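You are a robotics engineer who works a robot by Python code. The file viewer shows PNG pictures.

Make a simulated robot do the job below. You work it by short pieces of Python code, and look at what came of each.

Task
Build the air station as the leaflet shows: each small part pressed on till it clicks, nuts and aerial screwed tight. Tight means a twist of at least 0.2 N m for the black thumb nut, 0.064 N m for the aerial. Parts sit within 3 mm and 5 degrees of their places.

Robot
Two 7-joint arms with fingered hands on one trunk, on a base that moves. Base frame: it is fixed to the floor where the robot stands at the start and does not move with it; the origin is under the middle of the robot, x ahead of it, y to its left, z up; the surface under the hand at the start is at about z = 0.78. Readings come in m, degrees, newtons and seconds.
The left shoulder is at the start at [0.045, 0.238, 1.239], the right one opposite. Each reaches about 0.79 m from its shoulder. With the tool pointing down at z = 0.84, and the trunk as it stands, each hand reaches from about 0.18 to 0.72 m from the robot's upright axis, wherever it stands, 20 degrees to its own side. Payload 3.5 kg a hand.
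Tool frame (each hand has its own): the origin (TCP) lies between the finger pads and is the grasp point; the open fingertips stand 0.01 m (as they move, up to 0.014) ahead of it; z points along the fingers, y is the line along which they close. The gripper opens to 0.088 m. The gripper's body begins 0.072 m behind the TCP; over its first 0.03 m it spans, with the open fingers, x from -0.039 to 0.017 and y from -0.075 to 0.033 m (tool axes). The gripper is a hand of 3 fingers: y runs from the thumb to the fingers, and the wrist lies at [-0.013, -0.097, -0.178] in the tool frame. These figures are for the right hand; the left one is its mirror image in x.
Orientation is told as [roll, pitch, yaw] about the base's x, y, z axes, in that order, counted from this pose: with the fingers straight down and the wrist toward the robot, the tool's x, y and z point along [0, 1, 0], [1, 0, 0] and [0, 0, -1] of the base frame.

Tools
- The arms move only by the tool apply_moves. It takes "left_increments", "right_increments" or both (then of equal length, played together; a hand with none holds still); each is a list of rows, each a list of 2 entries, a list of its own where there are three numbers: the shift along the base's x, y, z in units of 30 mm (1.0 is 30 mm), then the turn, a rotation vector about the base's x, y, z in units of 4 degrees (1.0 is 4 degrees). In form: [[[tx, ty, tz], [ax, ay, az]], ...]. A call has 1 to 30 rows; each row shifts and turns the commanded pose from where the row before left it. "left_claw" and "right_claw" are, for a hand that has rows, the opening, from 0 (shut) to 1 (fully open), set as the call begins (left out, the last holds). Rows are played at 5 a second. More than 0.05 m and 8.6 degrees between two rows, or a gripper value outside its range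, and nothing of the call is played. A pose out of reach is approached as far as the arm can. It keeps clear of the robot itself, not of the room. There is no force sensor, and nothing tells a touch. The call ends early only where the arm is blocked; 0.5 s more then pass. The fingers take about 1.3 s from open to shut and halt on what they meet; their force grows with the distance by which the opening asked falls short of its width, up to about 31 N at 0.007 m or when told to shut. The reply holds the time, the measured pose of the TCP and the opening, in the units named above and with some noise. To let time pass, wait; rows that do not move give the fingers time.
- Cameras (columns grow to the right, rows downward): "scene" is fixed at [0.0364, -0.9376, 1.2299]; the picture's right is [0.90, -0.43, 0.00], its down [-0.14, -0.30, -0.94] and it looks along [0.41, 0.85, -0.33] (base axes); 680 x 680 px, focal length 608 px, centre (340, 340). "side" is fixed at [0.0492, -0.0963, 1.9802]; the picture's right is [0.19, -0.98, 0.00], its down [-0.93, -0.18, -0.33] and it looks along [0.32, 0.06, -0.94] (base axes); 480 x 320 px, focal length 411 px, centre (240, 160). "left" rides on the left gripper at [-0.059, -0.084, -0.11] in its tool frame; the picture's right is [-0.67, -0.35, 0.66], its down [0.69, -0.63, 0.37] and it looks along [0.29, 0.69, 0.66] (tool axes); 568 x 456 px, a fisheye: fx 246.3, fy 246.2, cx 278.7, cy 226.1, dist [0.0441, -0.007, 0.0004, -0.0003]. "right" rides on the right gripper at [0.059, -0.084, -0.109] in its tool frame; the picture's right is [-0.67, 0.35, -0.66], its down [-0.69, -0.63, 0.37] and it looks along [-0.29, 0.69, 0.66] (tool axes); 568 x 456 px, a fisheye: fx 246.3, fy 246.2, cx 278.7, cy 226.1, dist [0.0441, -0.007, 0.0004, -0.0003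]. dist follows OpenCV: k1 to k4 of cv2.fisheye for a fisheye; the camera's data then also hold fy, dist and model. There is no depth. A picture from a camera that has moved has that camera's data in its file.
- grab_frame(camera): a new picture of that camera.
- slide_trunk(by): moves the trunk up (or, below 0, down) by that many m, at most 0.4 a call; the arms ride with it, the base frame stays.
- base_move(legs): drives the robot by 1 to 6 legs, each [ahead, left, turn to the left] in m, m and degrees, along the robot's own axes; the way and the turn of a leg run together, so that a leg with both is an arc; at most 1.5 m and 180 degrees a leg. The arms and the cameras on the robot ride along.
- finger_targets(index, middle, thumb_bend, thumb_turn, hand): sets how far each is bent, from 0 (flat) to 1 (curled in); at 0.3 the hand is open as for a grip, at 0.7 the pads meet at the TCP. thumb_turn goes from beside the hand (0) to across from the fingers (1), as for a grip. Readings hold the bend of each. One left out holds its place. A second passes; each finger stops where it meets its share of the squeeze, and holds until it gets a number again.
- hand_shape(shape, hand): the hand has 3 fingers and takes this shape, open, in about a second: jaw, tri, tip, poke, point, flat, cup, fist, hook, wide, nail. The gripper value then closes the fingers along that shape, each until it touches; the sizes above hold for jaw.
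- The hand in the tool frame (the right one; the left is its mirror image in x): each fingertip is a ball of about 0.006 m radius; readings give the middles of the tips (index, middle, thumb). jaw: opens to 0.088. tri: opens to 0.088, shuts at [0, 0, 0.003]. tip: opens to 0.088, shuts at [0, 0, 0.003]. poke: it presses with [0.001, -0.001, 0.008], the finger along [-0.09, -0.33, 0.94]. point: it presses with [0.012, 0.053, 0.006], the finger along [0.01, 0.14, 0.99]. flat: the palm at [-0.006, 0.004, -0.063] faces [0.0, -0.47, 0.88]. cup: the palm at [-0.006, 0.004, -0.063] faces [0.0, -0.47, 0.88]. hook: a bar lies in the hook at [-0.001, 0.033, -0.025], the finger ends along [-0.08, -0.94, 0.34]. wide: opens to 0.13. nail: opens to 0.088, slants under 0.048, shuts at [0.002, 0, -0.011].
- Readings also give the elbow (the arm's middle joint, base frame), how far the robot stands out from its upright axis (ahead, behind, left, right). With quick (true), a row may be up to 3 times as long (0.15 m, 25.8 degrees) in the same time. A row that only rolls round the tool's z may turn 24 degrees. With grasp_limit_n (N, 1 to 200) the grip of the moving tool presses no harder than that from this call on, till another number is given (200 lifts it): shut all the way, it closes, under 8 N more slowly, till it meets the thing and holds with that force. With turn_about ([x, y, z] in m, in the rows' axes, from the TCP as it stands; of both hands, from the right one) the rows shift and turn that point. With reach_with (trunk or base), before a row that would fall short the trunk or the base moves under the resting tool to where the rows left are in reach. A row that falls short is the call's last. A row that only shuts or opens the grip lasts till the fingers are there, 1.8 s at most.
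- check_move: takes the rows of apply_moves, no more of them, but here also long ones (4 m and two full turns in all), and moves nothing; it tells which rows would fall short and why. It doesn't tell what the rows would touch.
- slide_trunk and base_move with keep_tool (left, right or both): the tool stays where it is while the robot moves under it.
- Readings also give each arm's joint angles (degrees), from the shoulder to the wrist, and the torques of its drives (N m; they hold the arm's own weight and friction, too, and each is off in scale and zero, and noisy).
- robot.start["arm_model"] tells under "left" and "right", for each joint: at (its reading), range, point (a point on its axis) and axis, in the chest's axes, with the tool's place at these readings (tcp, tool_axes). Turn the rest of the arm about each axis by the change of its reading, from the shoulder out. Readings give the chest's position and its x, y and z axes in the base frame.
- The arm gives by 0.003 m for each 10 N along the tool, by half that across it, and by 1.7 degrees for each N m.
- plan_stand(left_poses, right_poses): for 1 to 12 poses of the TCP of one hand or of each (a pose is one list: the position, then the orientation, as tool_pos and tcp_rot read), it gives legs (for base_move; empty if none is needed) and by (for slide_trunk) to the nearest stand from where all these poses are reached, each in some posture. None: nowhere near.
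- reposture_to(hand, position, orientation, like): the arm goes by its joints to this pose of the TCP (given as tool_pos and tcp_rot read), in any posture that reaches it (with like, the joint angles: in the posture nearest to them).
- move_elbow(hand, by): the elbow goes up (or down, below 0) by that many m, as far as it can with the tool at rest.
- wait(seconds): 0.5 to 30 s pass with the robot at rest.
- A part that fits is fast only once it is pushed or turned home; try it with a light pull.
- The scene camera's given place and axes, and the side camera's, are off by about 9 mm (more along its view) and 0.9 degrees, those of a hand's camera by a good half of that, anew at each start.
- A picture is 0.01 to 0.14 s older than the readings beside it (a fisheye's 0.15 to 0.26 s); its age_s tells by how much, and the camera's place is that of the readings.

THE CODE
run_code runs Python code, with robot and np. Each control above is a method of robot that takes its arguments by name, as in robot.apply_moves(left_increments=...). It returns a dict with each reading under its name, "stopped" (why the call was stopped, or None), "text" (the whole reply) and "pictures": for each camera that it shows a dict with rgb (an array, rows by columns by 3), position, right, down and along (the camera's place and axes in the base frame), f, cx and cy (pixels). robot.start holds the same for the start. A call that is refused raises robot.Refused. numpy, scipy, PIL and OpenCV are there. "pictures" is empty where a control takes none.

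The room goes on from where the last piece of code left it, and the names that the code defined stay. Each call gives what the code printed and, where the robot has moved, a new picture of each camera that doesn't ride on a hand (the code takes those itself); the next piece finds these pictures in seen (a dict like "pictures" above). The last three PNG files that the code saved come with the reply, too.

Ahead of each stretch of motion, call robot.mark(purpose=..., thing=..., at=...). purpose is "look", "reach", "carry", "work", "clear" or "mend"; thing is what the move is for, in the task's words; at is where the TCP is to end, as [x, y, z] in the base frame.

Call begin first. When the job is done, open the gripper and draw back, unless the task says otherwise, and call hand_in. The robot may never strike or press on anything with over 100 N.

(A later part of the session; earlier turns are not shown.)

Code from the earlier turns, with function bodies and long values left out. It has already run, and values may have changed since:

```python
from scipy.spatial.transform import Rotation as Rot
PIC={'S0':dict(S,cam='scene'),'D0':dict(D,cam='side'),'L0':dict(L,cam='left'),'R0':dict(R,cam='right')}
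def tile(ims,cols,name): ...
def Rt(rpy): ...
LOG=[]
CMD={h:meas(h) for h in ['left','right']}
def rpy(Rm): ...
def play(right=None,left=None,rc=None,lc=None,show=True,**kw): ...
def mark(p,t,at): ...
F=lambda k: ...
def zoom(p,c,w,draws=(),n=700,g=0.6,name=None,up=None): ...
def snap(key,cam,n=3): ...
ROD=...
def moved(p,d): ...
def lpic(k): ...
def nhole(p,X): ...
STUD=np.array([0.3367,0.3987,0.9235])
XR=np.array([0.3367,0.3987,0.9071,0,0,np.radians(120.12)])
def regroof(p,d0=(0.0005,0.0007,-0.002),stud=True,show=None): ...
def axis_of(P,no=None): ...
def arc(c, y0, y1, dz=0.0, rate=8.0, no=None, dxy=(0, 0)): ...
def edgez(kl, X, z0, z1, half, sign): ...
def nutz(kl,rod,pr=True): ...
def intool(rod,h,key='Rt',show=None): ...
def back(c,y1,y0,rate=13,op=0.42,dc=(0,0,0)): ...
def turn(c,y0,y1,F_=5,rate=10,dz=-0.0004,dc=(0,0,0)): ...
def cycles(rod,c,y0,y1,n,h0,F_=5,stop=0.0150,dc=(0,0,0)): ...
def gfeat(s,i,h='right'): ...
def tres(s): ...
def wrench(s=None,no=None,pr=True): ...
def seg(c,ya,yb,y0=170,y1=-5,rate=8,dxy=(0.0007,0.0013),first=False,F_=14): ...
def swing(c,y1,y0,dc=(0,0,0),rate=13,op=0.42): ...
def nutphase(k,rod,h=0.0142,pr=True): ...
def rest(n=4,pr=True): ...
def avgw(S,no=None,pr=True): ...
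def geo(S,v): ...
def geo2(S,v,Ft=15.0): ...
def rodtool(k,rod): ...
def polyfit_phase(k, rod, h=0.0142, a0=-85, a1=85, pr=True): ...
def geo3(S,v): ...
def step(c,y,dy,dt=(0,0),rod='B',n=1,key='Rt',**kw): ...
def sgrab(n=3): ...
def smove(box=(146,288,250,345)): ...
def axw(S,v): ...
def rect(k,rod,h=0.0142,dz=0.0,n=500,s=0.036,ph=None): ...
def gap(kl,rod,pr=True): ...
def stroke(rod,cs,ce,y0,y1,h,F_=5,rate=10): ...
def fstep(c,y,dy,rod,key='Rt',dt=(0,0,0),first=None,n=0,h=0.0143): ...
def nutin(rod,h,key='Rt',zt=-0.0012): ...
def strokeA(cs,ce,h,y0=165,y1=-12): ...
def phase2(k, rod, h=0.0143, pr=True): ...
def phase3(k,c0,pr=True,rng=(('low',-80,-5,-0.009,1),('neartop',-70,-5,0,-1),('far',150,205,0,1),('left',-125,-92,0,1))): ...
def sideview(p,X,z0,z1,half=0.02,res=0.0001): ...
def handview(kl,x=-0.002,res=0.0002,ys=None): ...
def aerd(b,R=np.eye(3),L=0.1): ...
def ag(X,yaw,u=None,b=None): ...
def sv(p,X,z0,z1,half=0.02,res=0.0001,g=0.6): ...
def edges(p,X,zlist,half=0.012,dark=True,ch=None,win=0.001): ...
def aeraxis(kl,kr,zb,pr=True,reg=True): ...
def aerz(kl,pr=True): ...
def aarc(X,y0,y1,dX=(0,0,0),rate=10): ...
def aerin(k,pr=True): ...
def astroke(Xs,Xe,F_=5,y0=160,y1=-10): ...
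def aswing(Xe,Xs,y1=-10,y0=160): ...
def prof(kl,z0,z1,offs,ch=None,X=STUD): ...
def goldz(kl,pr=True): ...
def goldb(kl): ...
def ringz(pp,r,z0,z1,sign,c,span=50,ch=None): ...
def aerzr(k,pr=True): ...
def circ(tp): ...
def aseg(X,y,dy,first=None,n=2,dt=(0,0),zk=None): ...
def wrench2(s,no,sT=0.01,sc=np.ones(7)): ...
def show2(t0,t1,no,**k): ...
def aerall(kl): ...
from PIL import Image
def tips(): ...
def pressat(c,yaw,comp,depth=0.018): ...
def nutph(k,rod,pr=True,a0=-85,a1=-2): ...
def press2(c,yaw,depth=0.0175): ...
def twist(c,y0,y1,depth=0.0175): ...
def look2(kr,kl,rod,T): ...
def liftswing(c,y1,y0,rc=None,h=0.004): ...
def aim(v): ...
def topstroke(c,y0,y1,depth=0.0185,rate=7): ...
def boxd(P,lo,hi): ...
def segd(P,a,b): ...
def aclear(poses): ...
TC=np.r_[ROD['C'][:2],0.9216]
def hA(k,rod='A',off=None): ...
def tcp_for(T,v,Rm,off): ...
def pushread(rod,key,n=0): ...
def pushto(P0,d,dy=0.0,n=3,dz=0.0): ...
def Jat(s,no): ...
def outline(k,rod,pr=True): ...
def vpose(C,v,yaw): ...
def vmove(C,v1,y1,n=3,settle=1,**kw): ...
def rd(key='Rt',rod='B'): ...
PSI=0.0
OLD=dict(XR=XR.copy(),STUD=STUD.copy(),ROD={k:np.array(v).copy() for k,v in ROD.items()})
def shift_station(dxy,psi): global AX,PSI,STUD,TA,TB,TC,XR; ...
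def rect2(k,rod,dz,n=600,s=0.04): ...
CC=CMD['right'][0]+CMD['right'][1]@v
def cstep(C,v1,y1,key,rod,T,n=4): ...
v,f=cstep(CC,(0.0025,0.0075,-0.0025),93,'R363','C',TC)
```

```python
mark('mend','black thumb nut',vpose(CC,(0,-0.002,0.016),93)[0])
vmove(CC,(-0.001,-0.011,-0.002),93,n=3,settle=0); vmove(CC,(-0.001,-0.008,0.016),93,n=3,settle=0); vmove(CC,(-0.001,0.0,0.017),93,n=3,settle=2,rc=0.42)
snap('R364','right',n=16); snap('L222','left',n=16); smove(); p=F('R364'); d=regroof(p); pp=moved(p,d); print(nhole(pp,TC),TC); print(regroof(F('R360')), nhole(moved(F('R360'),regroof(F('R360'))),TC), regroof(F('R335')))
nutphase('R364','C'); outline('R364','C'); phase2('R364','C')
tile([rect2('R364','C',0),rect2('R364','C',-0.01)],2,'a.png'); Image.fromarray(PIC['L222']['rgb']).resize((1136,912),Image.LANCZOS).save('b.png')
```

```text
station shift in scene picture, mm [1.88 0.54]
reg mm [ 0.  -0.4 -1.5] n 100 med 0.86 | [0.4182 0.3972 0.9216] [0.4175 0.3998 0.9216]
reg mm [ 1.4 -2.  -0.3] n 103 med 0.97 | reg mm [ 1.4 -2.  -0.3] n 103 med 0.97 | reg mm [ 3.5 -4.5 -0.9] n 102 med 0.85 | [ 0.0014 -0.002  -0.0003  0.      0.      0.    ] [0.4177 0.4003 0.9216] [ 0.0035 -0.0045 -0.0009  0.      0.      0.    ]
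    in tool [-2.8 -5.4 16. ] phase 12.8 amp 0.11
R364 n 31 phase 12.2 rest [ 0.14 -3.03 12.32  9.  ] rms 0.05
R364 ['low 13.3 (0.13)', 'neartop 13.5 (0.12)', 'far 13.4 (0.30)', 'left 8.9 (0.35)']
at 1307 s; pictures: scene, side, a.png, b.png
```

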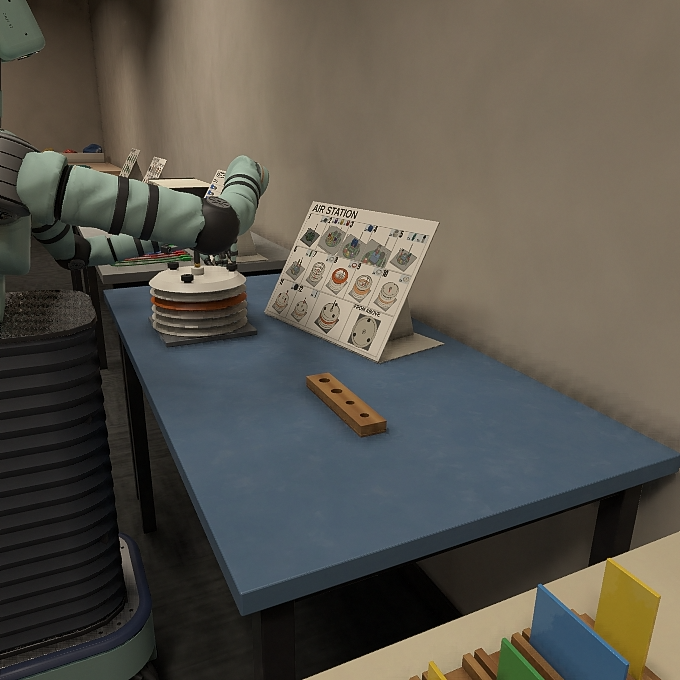

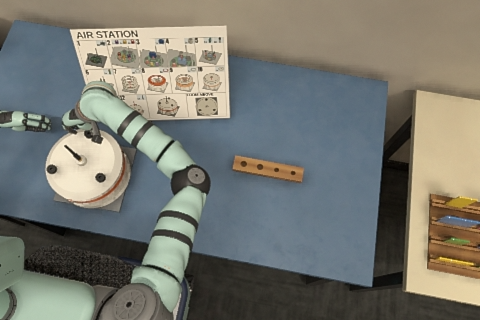

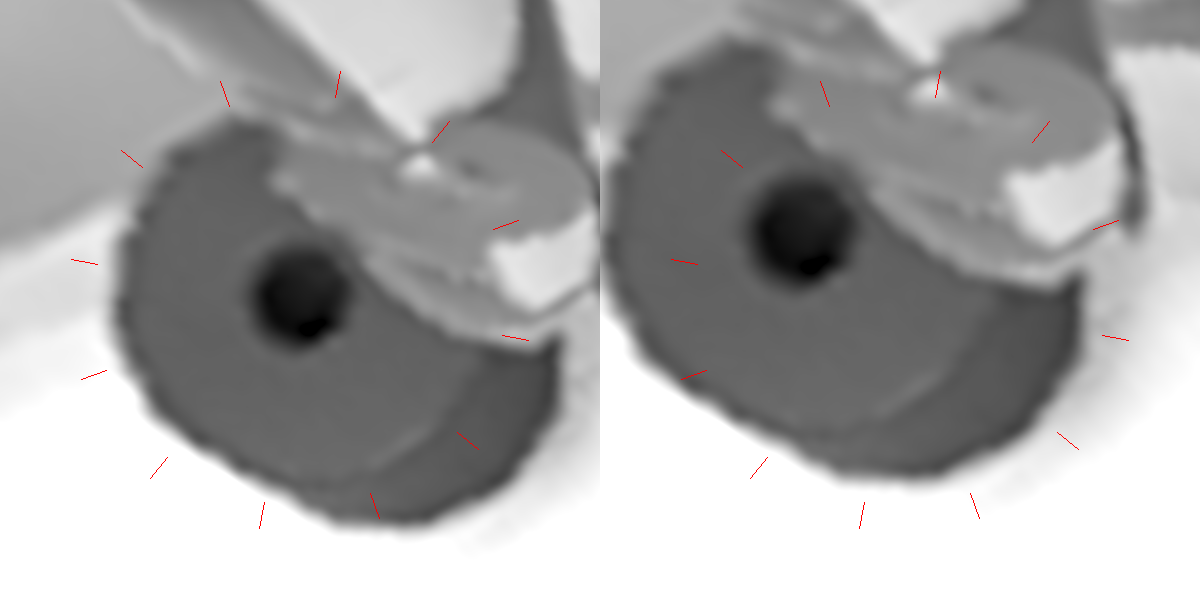

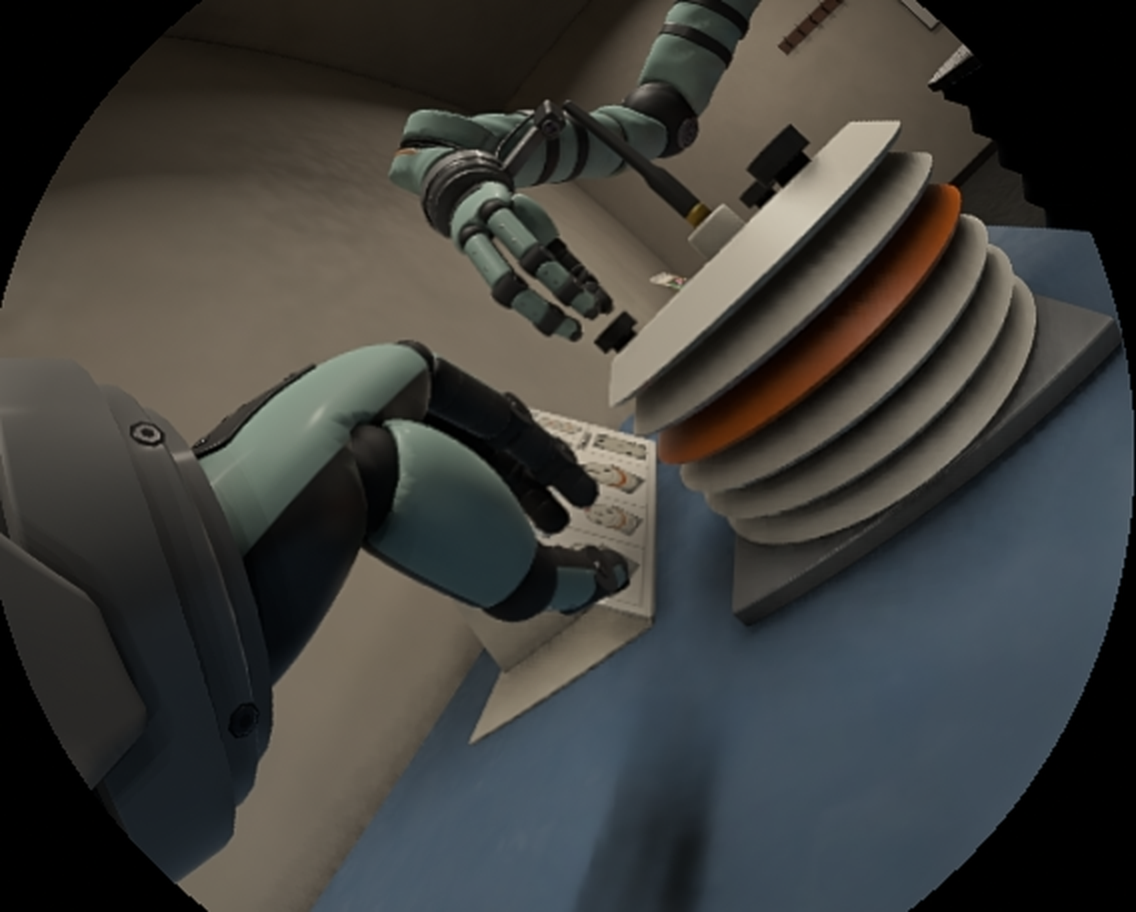

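```python
shift_station(np.array([0.0008,-0.0013]),-2.15); print(PSI,ROD,STUD)
v,ph=nutphase('R364','C'); outline('R364','C'); CC=CMD['right'][0]+CMD['right'][1]@v; SREF=sgrab()
mark('reach','black thumb nut',vpose(CC,(0.0008,-0.003,-0.002),130)[0])
vmove(CC,(0.0008,-0.003,0.012),108,n=3,settle=0); vmove(CC,(0.0008,-0.003,-0.0012),130,n=4,settle=2); v,f=rd('R365','C')
zoom(F('R365'),TC,0.07,n=600,g=0.55,name='a.png');
```

```text
0.4500000000000002 {'A': array([0.3009, 0.4622, 0.    ]), 'B': array([0.3019, 0.3271, 0.    ]), 'C': array([0.4184, 0.3956, 0.    ])} [0.3408 0.3938 0.9235]
    in tool [-2.8 -5.4 16. ] phase 12.8 amp 0.11
R364 n 140 phase 11.8 rest [ 0.98  0.43 12.83 10.43] rms 0.14
t1309.1 yaw 129.6 F [-0.5 -0.2 -0.1] Tz -0.03 t7 -0.00 nut [-0.1 -2.2  0.4] err [0.1 1.3 0.3] [[4.9, 25.7, 2.8], [-9.4, 25.1, 4.2], [-0.1, -24.9, 2.5]] ph 14.1 outline 11.1
at 1309 s; pictures: scene, side, a.png
```

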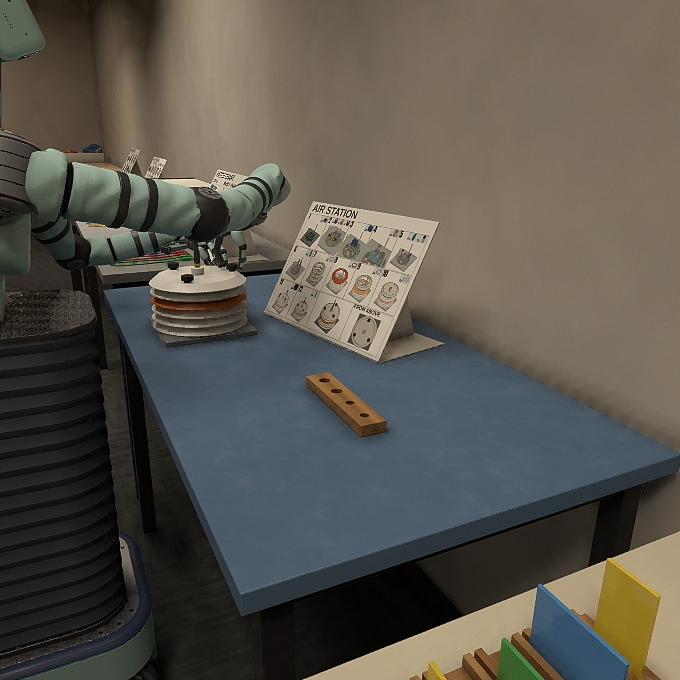

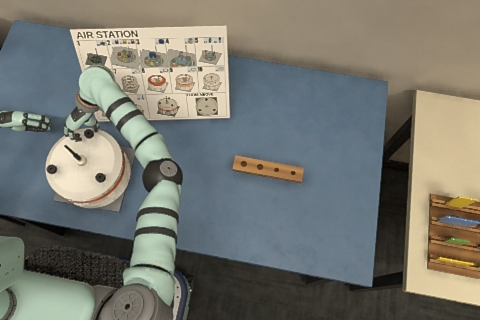

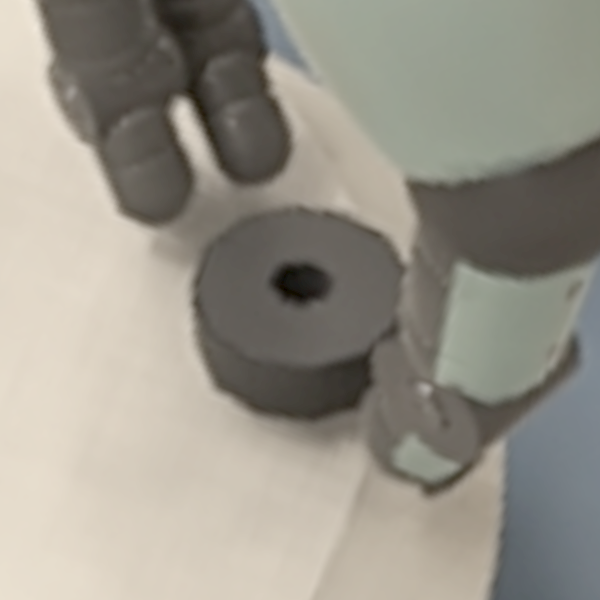

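```python
CC=CMD['right'][0]+CMD['right'][1]@v
mark('work','black thumb nut',vpose(CC,(0.0,0.0,-0.002),120)[0])
vmove(CC,(0.001,-0.003,-0.0022),130,n=2,settle=2,rc=0.0,grasp_limit_n=200); v,f=rd('Rt','C')
v,f=cstep(CC,(0.0035,0.004,-0.0024),120,'R366','C',TC)
```

```text
t1310.4 yaw 129.5 F [ 1.5 -1.5  0.6] Tz 0.07 t7 -0.02 nut [ 1.5 -3.1 -3. ] err [0.3 0.4 0.3] [[5.4, 12.2, 3.1], [-10.6, 7.4, 5.4], [0.7, -23.4, 2.9]] ph 14.2 outline 10.9
t1311.9 yaw 119.9 F [ 18.2 -13.9  -4.8] Tz 0.28 t7 0.22 nut [ 8.1 -2.  -4.6] err [-3.   5.5  2.9] [[4.2, 4.9, 2.1], [-8.1, 0.9, 1.2], [-5.6, -0.4, -3.3]] ph 14.5 outline 9.0
   station shift in scene picture, mm [0.1  0.16]
at 1312 s; pictures: scene, side, a.png
```

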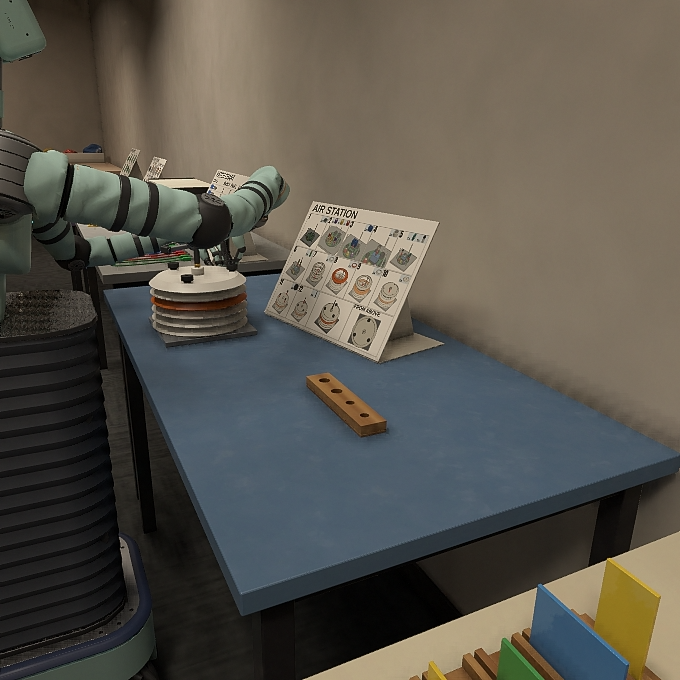

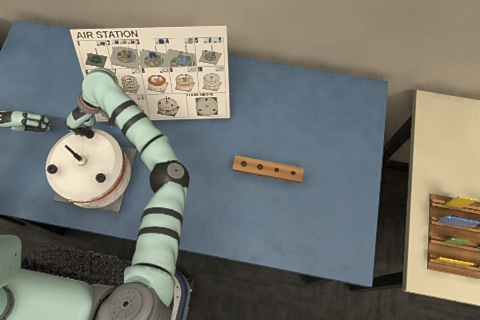

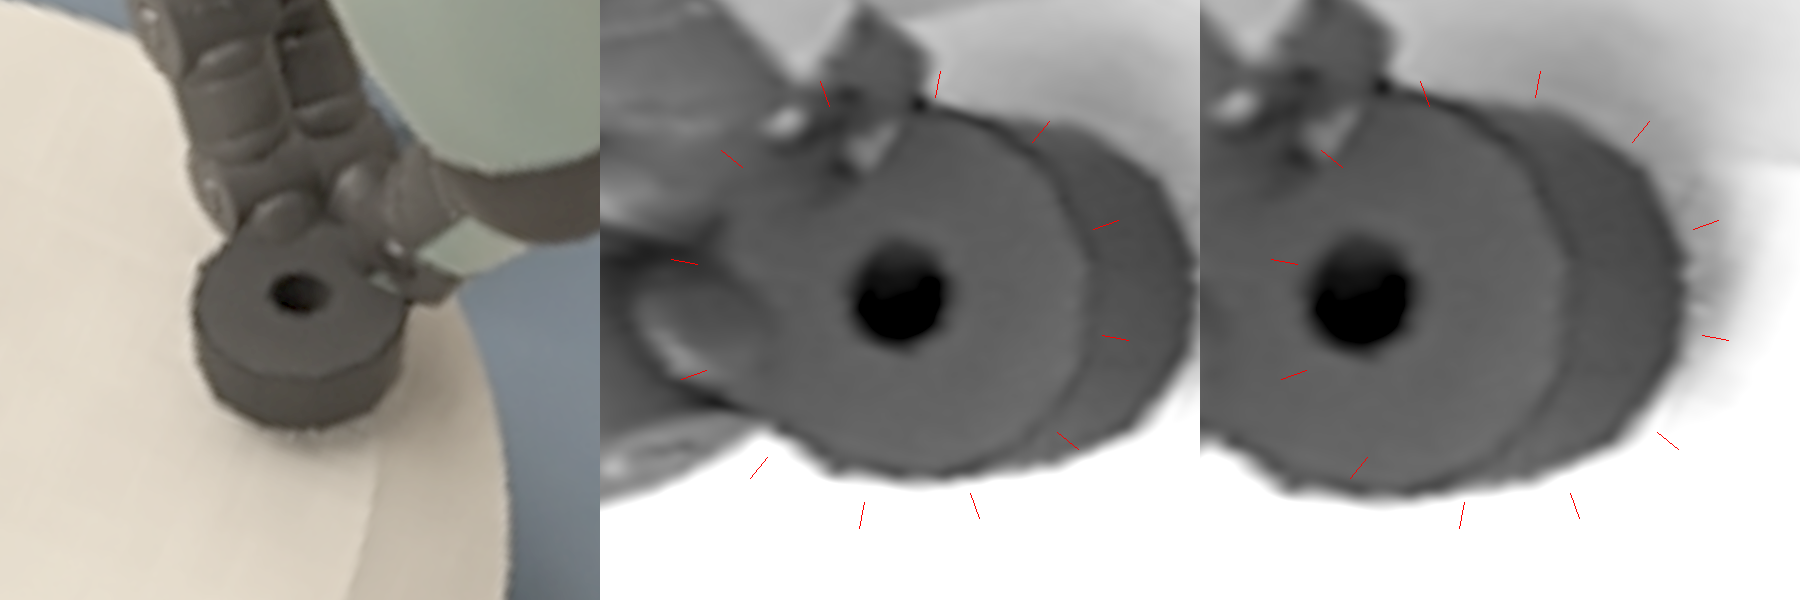

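```python
mark('mend','black thumb nut',vpose(CC,(0.0,-0.001,0.014),122)[0])
vmove(CC,(0.015,-0.005,-0.003),120,n=3,settle=2,rc=0.45); v,f=rd('Rt','C')
if np.linalg.norm(f)<6:
    vmove(CC,(0.012,-0.003,0.014),121,n=3,settle=0); vmove(CC,(0.0,-0.001,0.015),122,n=2,settle=2); v,f=rd('R367','C'); smove()
    tile([zoom(F('R367'),TC,0.07,n=600,g=0.55)['im'],rect2('R367','C',0),rect2('R367','C',-0.01)],3,'a.png')
```

```text
t1313.5 yaw 119.8 F [ 1.  -0.7  1. ] Tz 0.03 t7 -0.02 nut [17.  -8.  -4.3] err [0.1 0.8 0.3] [[5.5, 26.3, 3.6], [-8.8, 24.7, 3.7], [-0.5, -26.5, 1.8]] ph 10.1 outline 8.0
t1315.7 yaw 121.5 F [ 0.3 -0.2 -0.3] Tz 0.05 t7 -0.02 nut [ 1.5 -3.6 14.2] err [-0.3  0.1  1.6] [[5.5, 26.3, 3.6], [-8.8, 24.7, 3.7], [1.2, -25.9, 1.6]] ph 9.7 outline 8.1
   station shift in scene picture, mm [0.63 0.51]
at 1316 s; pictures: scene, side, a.png
```

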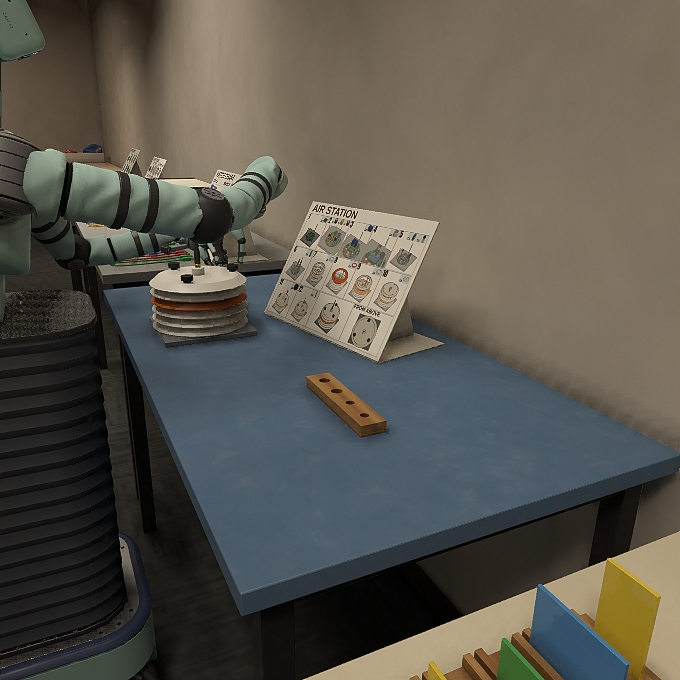

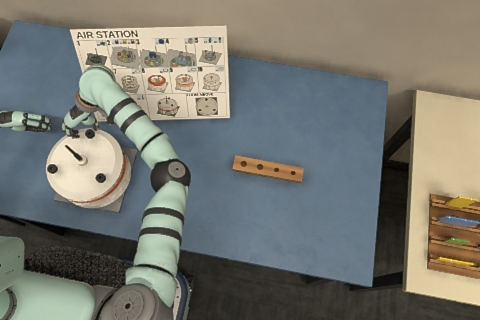

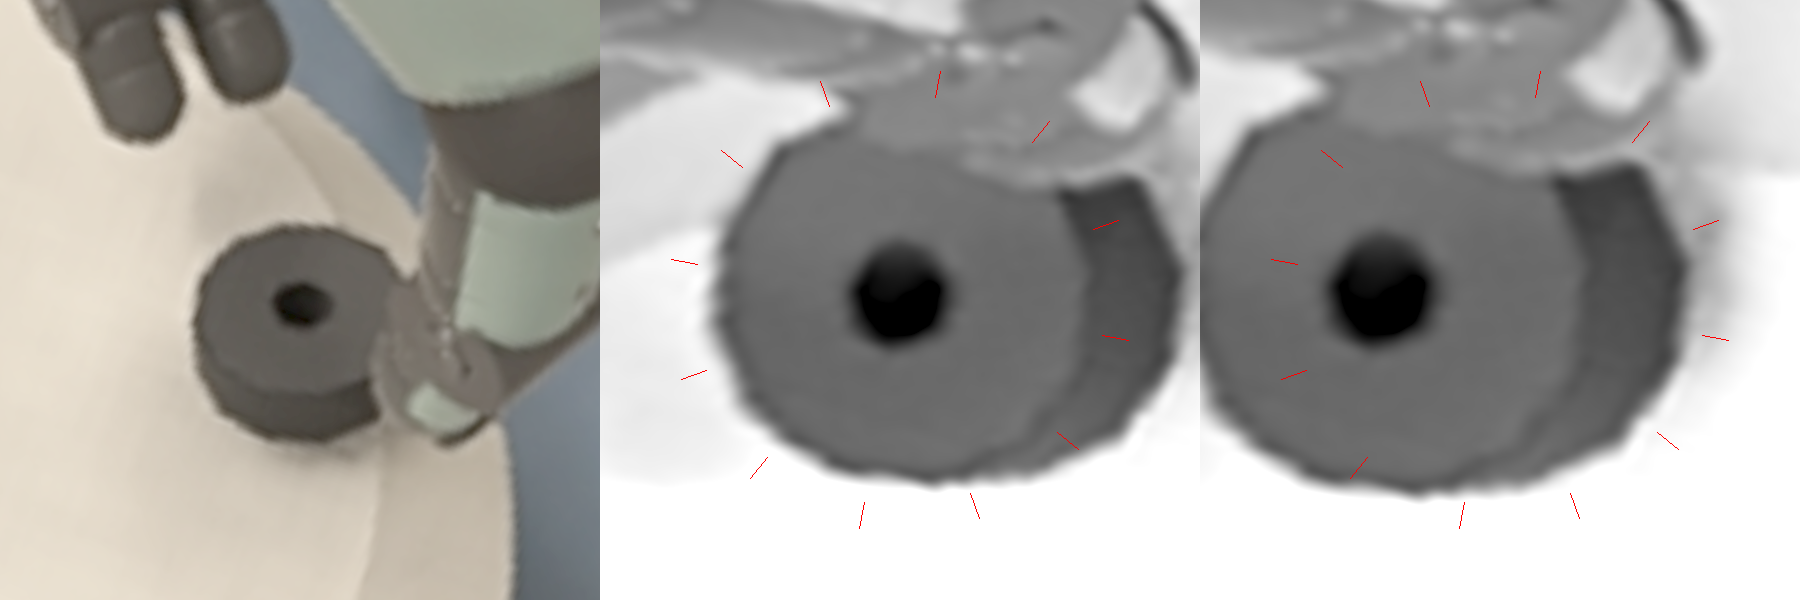

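```python
def resurvey(k,rod,dtyp,apply=True):
    p=F(k); d=regroof(p); c=nhole(moved(p,d),np.r_[ROD[rod][:2],0.9216]); a=c[:2]-XR[:2]; b=ROD[rod][:2]-XR[:2]
    psi=np.degrees(np.arctan2(b[0]*a[1]-b[1]*a[0],a@b)); sh=-(d[:2]-np.array(dtyp)); print('shift',(sh*1000).round(1),'psi %.1f'%psi)
    if apply: shift_station(sh,psi)
    return d
d365=regroof(F('R365')); resurvey('R367','C',d365[:2]); print(PSI,ROD,STUD, (XR[:2]-OLD['XR'][:2])*1000); outline('R367','C')
for s in LOG:
    if s['time']>1259 and s['right_gripper_width']<0.03 and s['right_tool_pos'][2]<0.925: print('%.1f'%s['time'],s['right_tool_pos'][2],(np.array(s['right_fingertips'])*1000).round(1).tolist(),s['right_bend'],s['right_gripper_width'])
```

```text
reg mm [ 1.  -1.2 -0.7] n 99 med 0.90 | reg mm [ 0.7  0.7 -0.6] n 104 med 0.77 | shift [ 0.3 -1.9] psi -0.4
0.07663913707592951 {'A': array([0.3016, 0.4606, 0.    ]), 'B': array([0.3018, 0.3255, 0.    ]), 'C': array([0.4187, 0.3932, 0.    ])} [0.3411 0.3919 0.9235] [ 4.3809 -6.7918]
R367 n 153 phase 8.3 rest [ 0.91  0.07 12.94 10.13] rms 0.19
1259.8 0.9202 [[5.7, 12.1, 3.0], [-9.3, 12.4, 1.6], [0.8, -17.1, 2.3]] [0.64, 0.65, 0.59, 1.0] 0.0154
1260.5 0.9218 [[6.6, 13.6, 3.7], [-9.7, 11.8, 2.4], [0.8, -17.1, 2.3]] [0.63, 0.65, 0.59, 1.0] 0.0141
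1261.2 0.9224 [[6.6, 13.6, 3.7], [-9.7, 11.8, 2.4], [0.8, -17.1, 2.3]] [0.63, 0.64, 0.59, 1.0] 0.0135
1265.8 0.921 [[6.1, 13.1, 3.0], [-8.0, 15.2, 3.5], [0.8, -14.5, 1.7]] [0.64, 0.62, 0.6, 1.0] 0.0148
1266.5 0.9212 [[6.6, 13.2, 3.3], [-8.0, 15.2, 3.5], [0.8, -14.5, 1.7]] [0.63, 0.62, 0.61, 1.0] 0.0148
1267.2 0.9211 [[7.0, 14.4, 4.3], [-7.8, 17.3, 3.7], [1.0, -13.6, 0.5]] [0.62, 0.6, 0.61, 1.0] 0.0147
1268.2 0.9222 [[7.2, 17.0, 4.6], [-10.2, 18.4, 4.0], [0.9, -10.9, 0.8]] [0.59, 0.58, 0.63, 1.0] 0.0144
1269.1 0.9203 [[7.4, 16.5, 4.4], [-10.9, 20.0, 4.2], [-0.8, -8.9, 0.9]] [0.59, 0.56, 0.63, 1.0] 0.0151
1270.1 0.9207 [[8.3, 15.6, 4.2], [-10.6, 21.3, 4.5], [-3.9, -8.6, 0.1]] [0.61, 0.56, 0.63, 1.0] 0.015
1271.2 0.921 [[7.9, 11.4, 3.1], [-9.4, 18.0, 4.1], [-4.3, -12.6, 1.9]] [0.65, 0.58, 0.61, 1.0] 0.0141
1276.4 0.9216 [[4.4, 13.7, 2.6], [-8.9, 10.1, 2.5], [0.0, -18.1, 2.0]] [0.63, 0.66, 0.59, 1.0] 0.016
1277.8 0.9213 [[6.1, 16.3, 4.1], [-10.7, 8.9, 2.8], [-0.9, -14.5, 1.8]] [0.6, 0.68, 0.6, 1.0] 0.0143
1279.2 0.9211 [[7.3, 16.6, 4.2], [-6.8, 11.5, 4.4], [-2.9, -12.7, 2.0]] [0.6, 0.65, 0.6, 1.0] 0.0139
1280.3 0.92 [[6.1, 13.7, 2.9], [-6.8, 11.5, 4.4], [-6.7, -14.7, 1.0]] [0.63, 0.64, 0.6, 1.0] 0.0136
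1281.5 0.92 [[6.1, 13.7, 2.9], [-8.4, 11.1, 4.2], [-6.7, -14.7, 1.0]] [0.63, 0.65, 0.6, 1.0] 0.0131
1282.7 0.9204 [[4.1, 13.3, 2.5], [-9.4, 9.5, 2.6], [-9.8, -11.9, -0.9]] [0.64, 0.68, 0.6, 1.0] 0.0126
1288.7 0.9206 [[6.5, 14.2, 3.0], [-9.5, 7.3, 2.0], [-1.6, -17.4, 2.2]] [0.63, 0.7, 0.6, 1.0] 0.015
1290.3 0.9184 [[5.7, 14.9, 3.9], [-7.7, 9.6, 3.5], [-5.6, -12.2, 1.4]] [0.61, 0.68, 0.6, 1.0] 0.0125
1291.6 0.9202 [[6.8, 14.5, 3.2], [-8.7, 9.4, 2.6], [-9.8, -10.9, -1.2]] [0.63, 0.66, 0.61, 1.0] 0.0116
1299.0 0.9212 [[9.6, 8.1, 2.8], [-9.0, 12.6, 2.9], [-0.7, -17.5, 1.9]] [0.68, 0.64, 0.6, 1.0] 0.0136
1300.2 0.9212 [[6.3, 11.7, 4.4], [-12.9, 13.4, 3.9], [-1.8, -15.8, 1.8]] [0.64, 0.63, 0.6, 1.0] 0.0119
1301.6 0.9214 [[6.9, 13.5, 3.9], [-14.3, 11.7, 3.8], [7.4, -12.2, 0.5]] [0.62, 0.63, 0.62, 0.97] 0.0119
1303.1 0.9211 [[4.2, 10.4, 4.5], [-10.1, 7.5, 4.4], [8.5, 9.3, -5.9]] [0.63, 0.68, 0.73, 0.99] 0.0031
1304.2 0.9178 [[5.1, -1.5, 0.8], [-8.5, -6.0, -1.4], [1.2, 9.5, -5.9]] [0.72, 0.75, 0.75, 1.0] 0.0
1310.4 0.9197 [[5.4, 12.2, 3.1], [-10.6, 7.4, 5.4], [0.7, -23.4, 2.9]] [0.63, 0.67, 0.57, 1.0] 0.0165
1311.9 0.9169 [[4.2, 4.9, 2.1], [-8.1, 0.9, 1.2], [-5.6, -0.4, -3.3]] [0.71, 0.72, 0.66, 1.0] 0.0047
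at 1316 s; pictures: none, as the robot has not moved
```

```python
TILT=Rot.from_euler('x',-3,degrees=True).as_matrix()
def vpose(C,v,yaw,tl=1.0): Rm=Rt((0,0,yaw))@Rot.from_euler('x',-3*tl,degrees=True).as_matrix(); return (C-Rm@np.array(v),Rm)
def vmove(C,v1,y1,n=3,settle=1,tl=1.0,**kw):
    P=CMD['right']; y0=rpy(P[1])[2]; y0+=360*round((y1-y0)/360); v0=P[1].T@(C-P[0]); t0=np.degrees(Rot.from_matrix(Rt((0,0,y0)).T@P[1]).as_rotvec()[0])/-3
    w=np.ones(n); w[0]=0.7; w[-1]=0.6; f=np.cumsum(w)/w.sum()
    s=[vpose(C,v0+(np.array(v1)-v0)*u,y0+(y1-y0)*u,t0+(tl-t0)*u) for u in f]; return play(right=s+[s[-1]]*settle,show=False,**kw)
print((vpose(TC,(0,0,0),130)[1]@np.array([0,-0.016,0]))[2])
v,ph=nutphase('R367','C'); CC=CMD['right'][0]+CMD['right'][1]@v; SREF=sgrab()
mark('reach','black thumb nut',vpose(CC,(0.0008,-0.002,-0.001),128)[0])
vmove(CC,(0.0008,-0.0015,-0.0005),128,n=4,settle=2,rc=0.38); v,f=rd('R368','C'); snap('L223','left',n=8)
tile([zoom(F('R368'),TC,0.07,n=600,g=0.55)['im'],zoom(lpic('L223'),TC,0.07,n=600,g=0.55,up=np.array([0,0,1.]))['im']],2,'a.png')
```

```text
-0.0008373752998871014
    in tool [ 1.5 -3.6 14.2] phase 9.7 amp 0.19
t1317.2 yaw 127.3 F [-0.1 -0.  -0.1] Tz -0.04 t7 0.03 nut [ 2.  -1.6 -0.3] err [-0.4 -0.2  1.5] [[5.3, 23.2, 2.8], [-9.6, 23.4, 2.6], [-0.1, -23.8, 1.9]] ph 13.9 outline 9.8
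at 1317 s; pictures: scene, side, a.png
```

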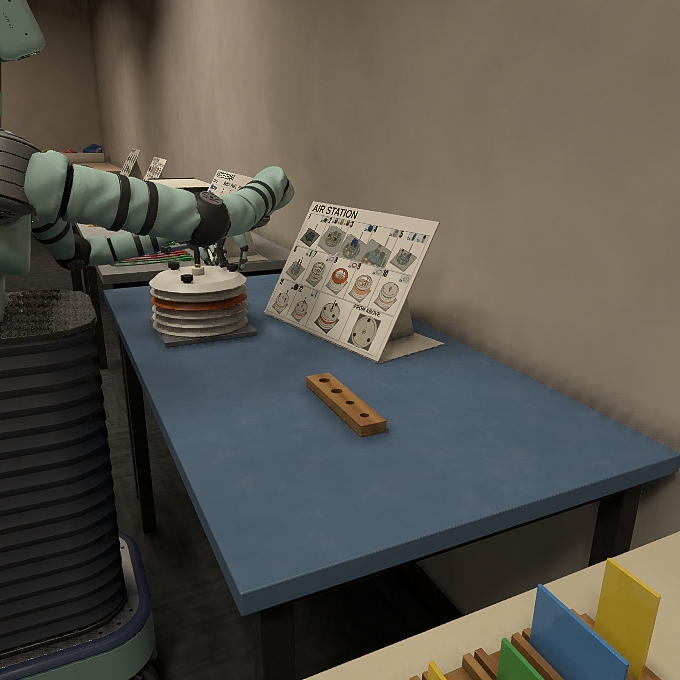

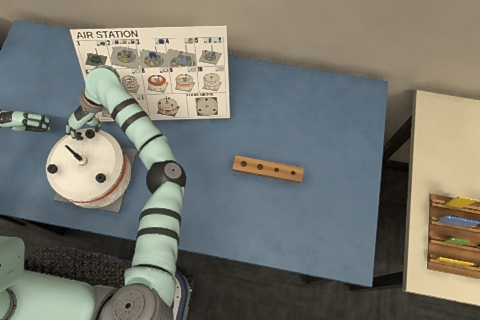

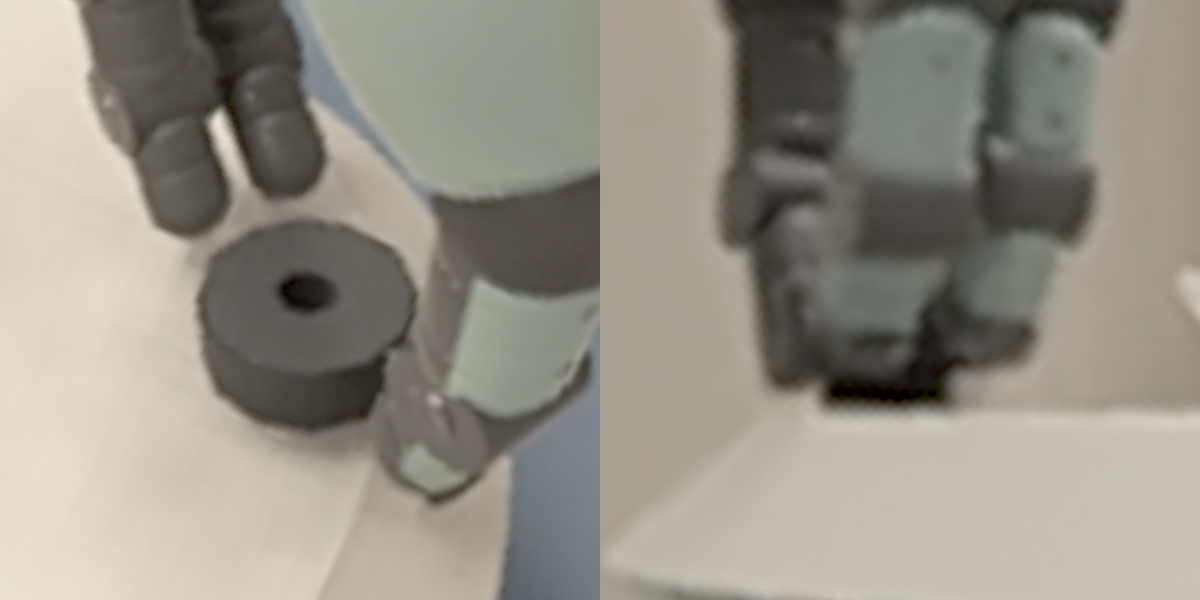

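```python
CC=CMD['right'][0]+CMD['right'][1]@v
mark('work','black thumb nut',vpose(CC,(0.0,0.0,-0.0015),118)[0])
vmove(CC,(0.0003,-0.0015,-0.0014),128,n=2,settle=3,rc=0.0,grasp_limit_n=7); v,f=rd('Rt','C')
vmove(CC,(0.0008,0.000,-0.0014),126,n=2,settle=1,rc=0.0,grasp_limit_n=200); v,f=rd('R369','C')
tile([zoom(F('R369'),TC,0.07,n=600,g=0.55)['im'],rect2('R369','C',0)],2,'a.png')
```

```text
t1318.8 yaw 127.3 F [ 0.4 -0.5 -0.2] Tz -0.00 t7 0.01 nut [-0.3 -2.1 -1.5] err [-0.5  0.7  0.9] [[5.2, 12.7, 4.0], [-8.3, 11.9, 2.7], [0.6, -20.9, 3.0]] ph 11.4 outline 7.6
t1319.9 yaw 125.6 F [ 2.8 -3.4  0.5] Tz -0.00 t7 0.06 nut [-0.1 -0.4 -1.9] err [-0.1  2.   0.7] [[6.0, 12.5, 4.5], [-8.4, 8.7, 3.2], [-2.4, -18.1, 2.0]] ph 13.8 outline 8.5
at 1320 s; pictures: scene, side, a.png
```

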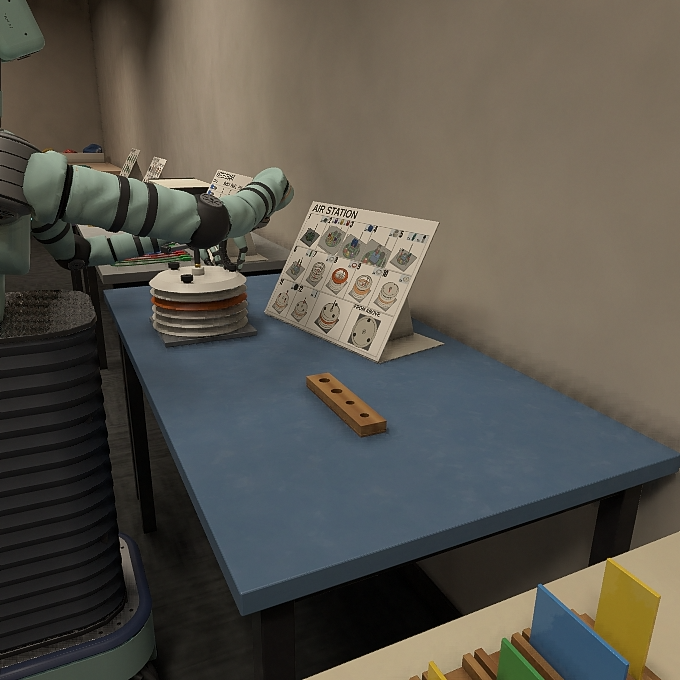

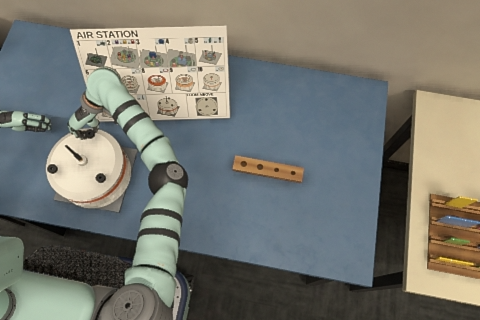

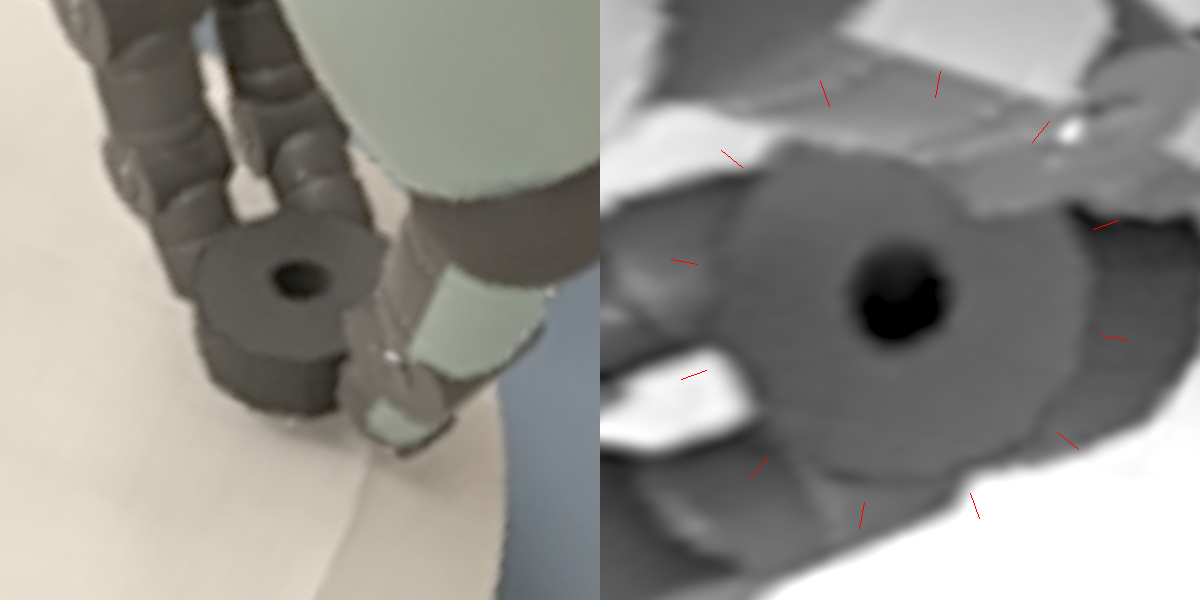

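```python
v,f=cstep(CC,(0.0015,0.0045,-0.0014),116,'R370','C',TC)
```

```text
t1321.3 yaw 115.8 F [ 3.4 -9.9 -1.7] Tz 0.07 t7 -0.02 nut [-0.5  0.  -2.6] err [0.7 3.7 1.9] [[6.2, 13.5, 4.2], [-12.3, 11.3, 2.5], [-4.2, -15.4, 2.1]] ph 11.4 outline 7.0
   station shift in scene picture, mm [ 0.01 -0.  ]
at 1321 s; pictures: scene, side, a.png
```

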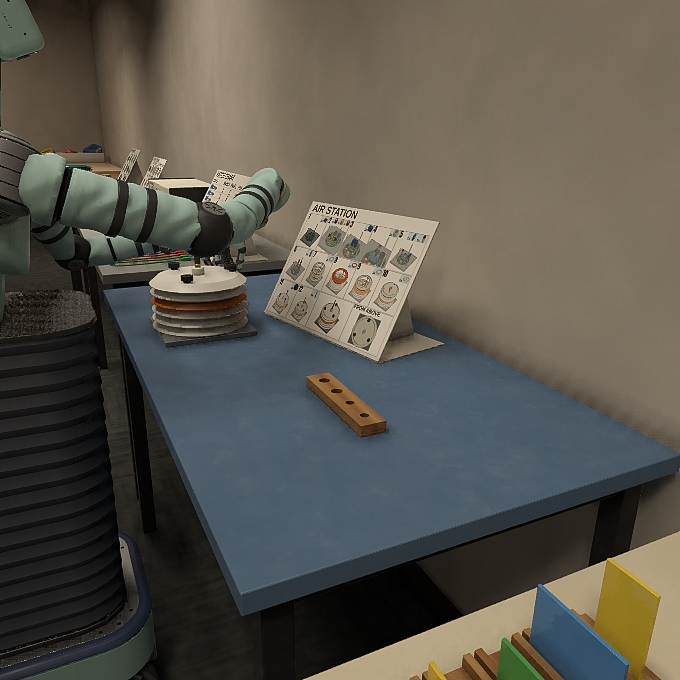

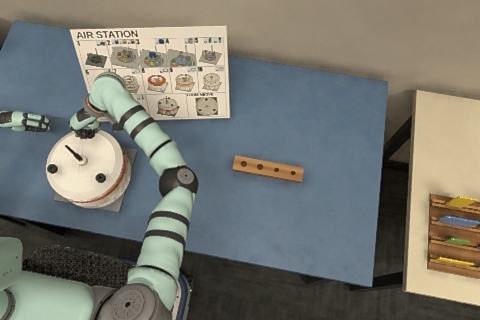

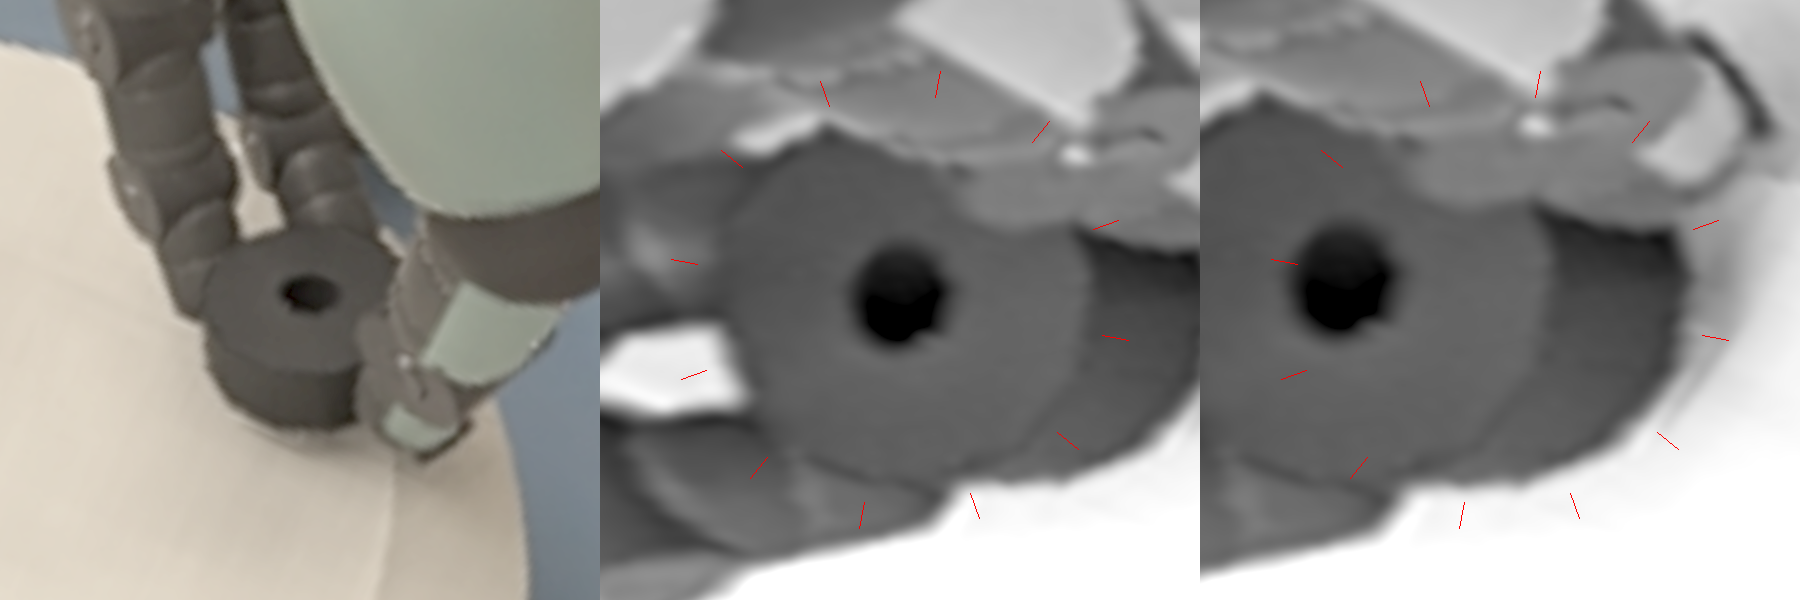

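```python
v,f=cstep(CC,(-0.0012,0.0035,-0.0008),106,'R371','C',TC)
```

```text
t1322.8 yaw 106.2 F [ 2.9 -7.6 -2. ] Tz -0.10 t7 0.12 nut [-0.9  0.8 -1. ] err [-0.7  3.   1.3] [[6.2, 12.0, 4.7], [-11.1, 11.4, 3.8], [-0.8, -16.2, 1.5]] ph 5.2 outline 2.8
   station shift in scene picture, mm [0.03 0.01]
at 1323 s; pictures: scene, side, a.png
```

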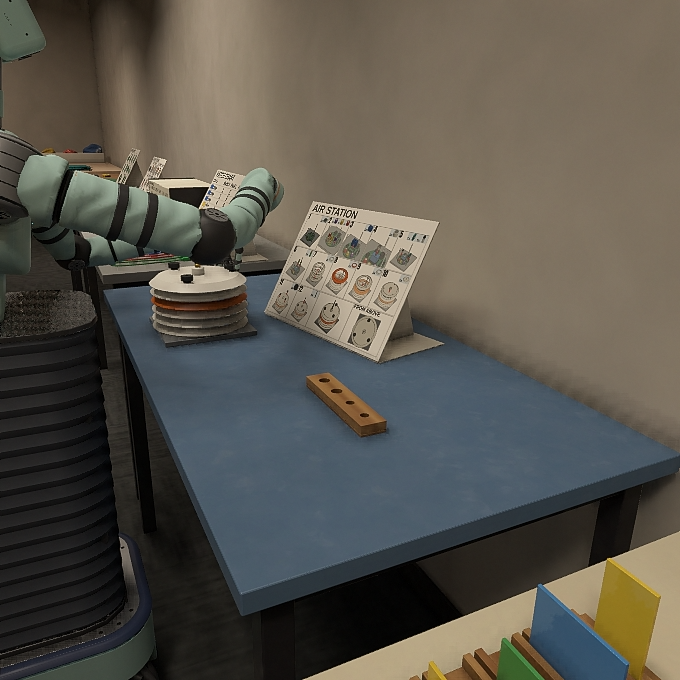

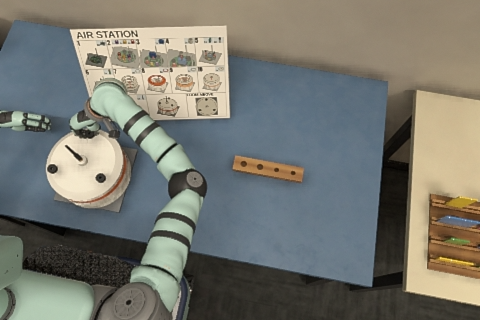

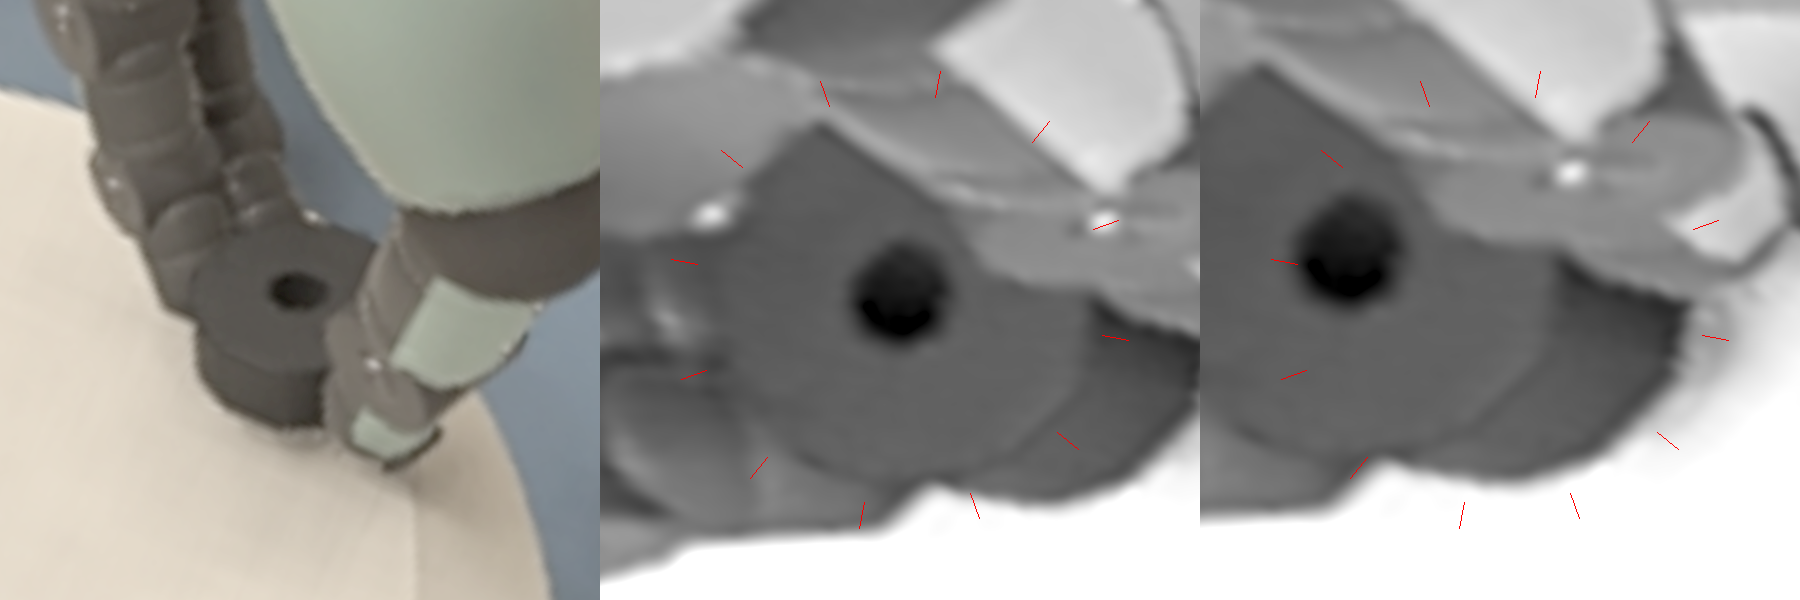

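```python
v,f=cstep(CC,(-0.0006,0.0035,-0.0012),96,'R372','C',TC)
```

```text
t1323.9 yaw 96.4 F [ 3.7 -9.6 -0.2] Tz -0.09 t7 0.11 nut [-1.9  0.6 -2. ] err [-0.2  2.9  1.1] [[6.1, 13.5, 3.5], [-11.8, 12.7, 4.1], [-0.2, -17.0, 2.3]] ph 1.6 outline 29.9
   station shift in scene picture, mm [0.06 0.09]
at 1324 s; pictures: scene, side, a.png
```

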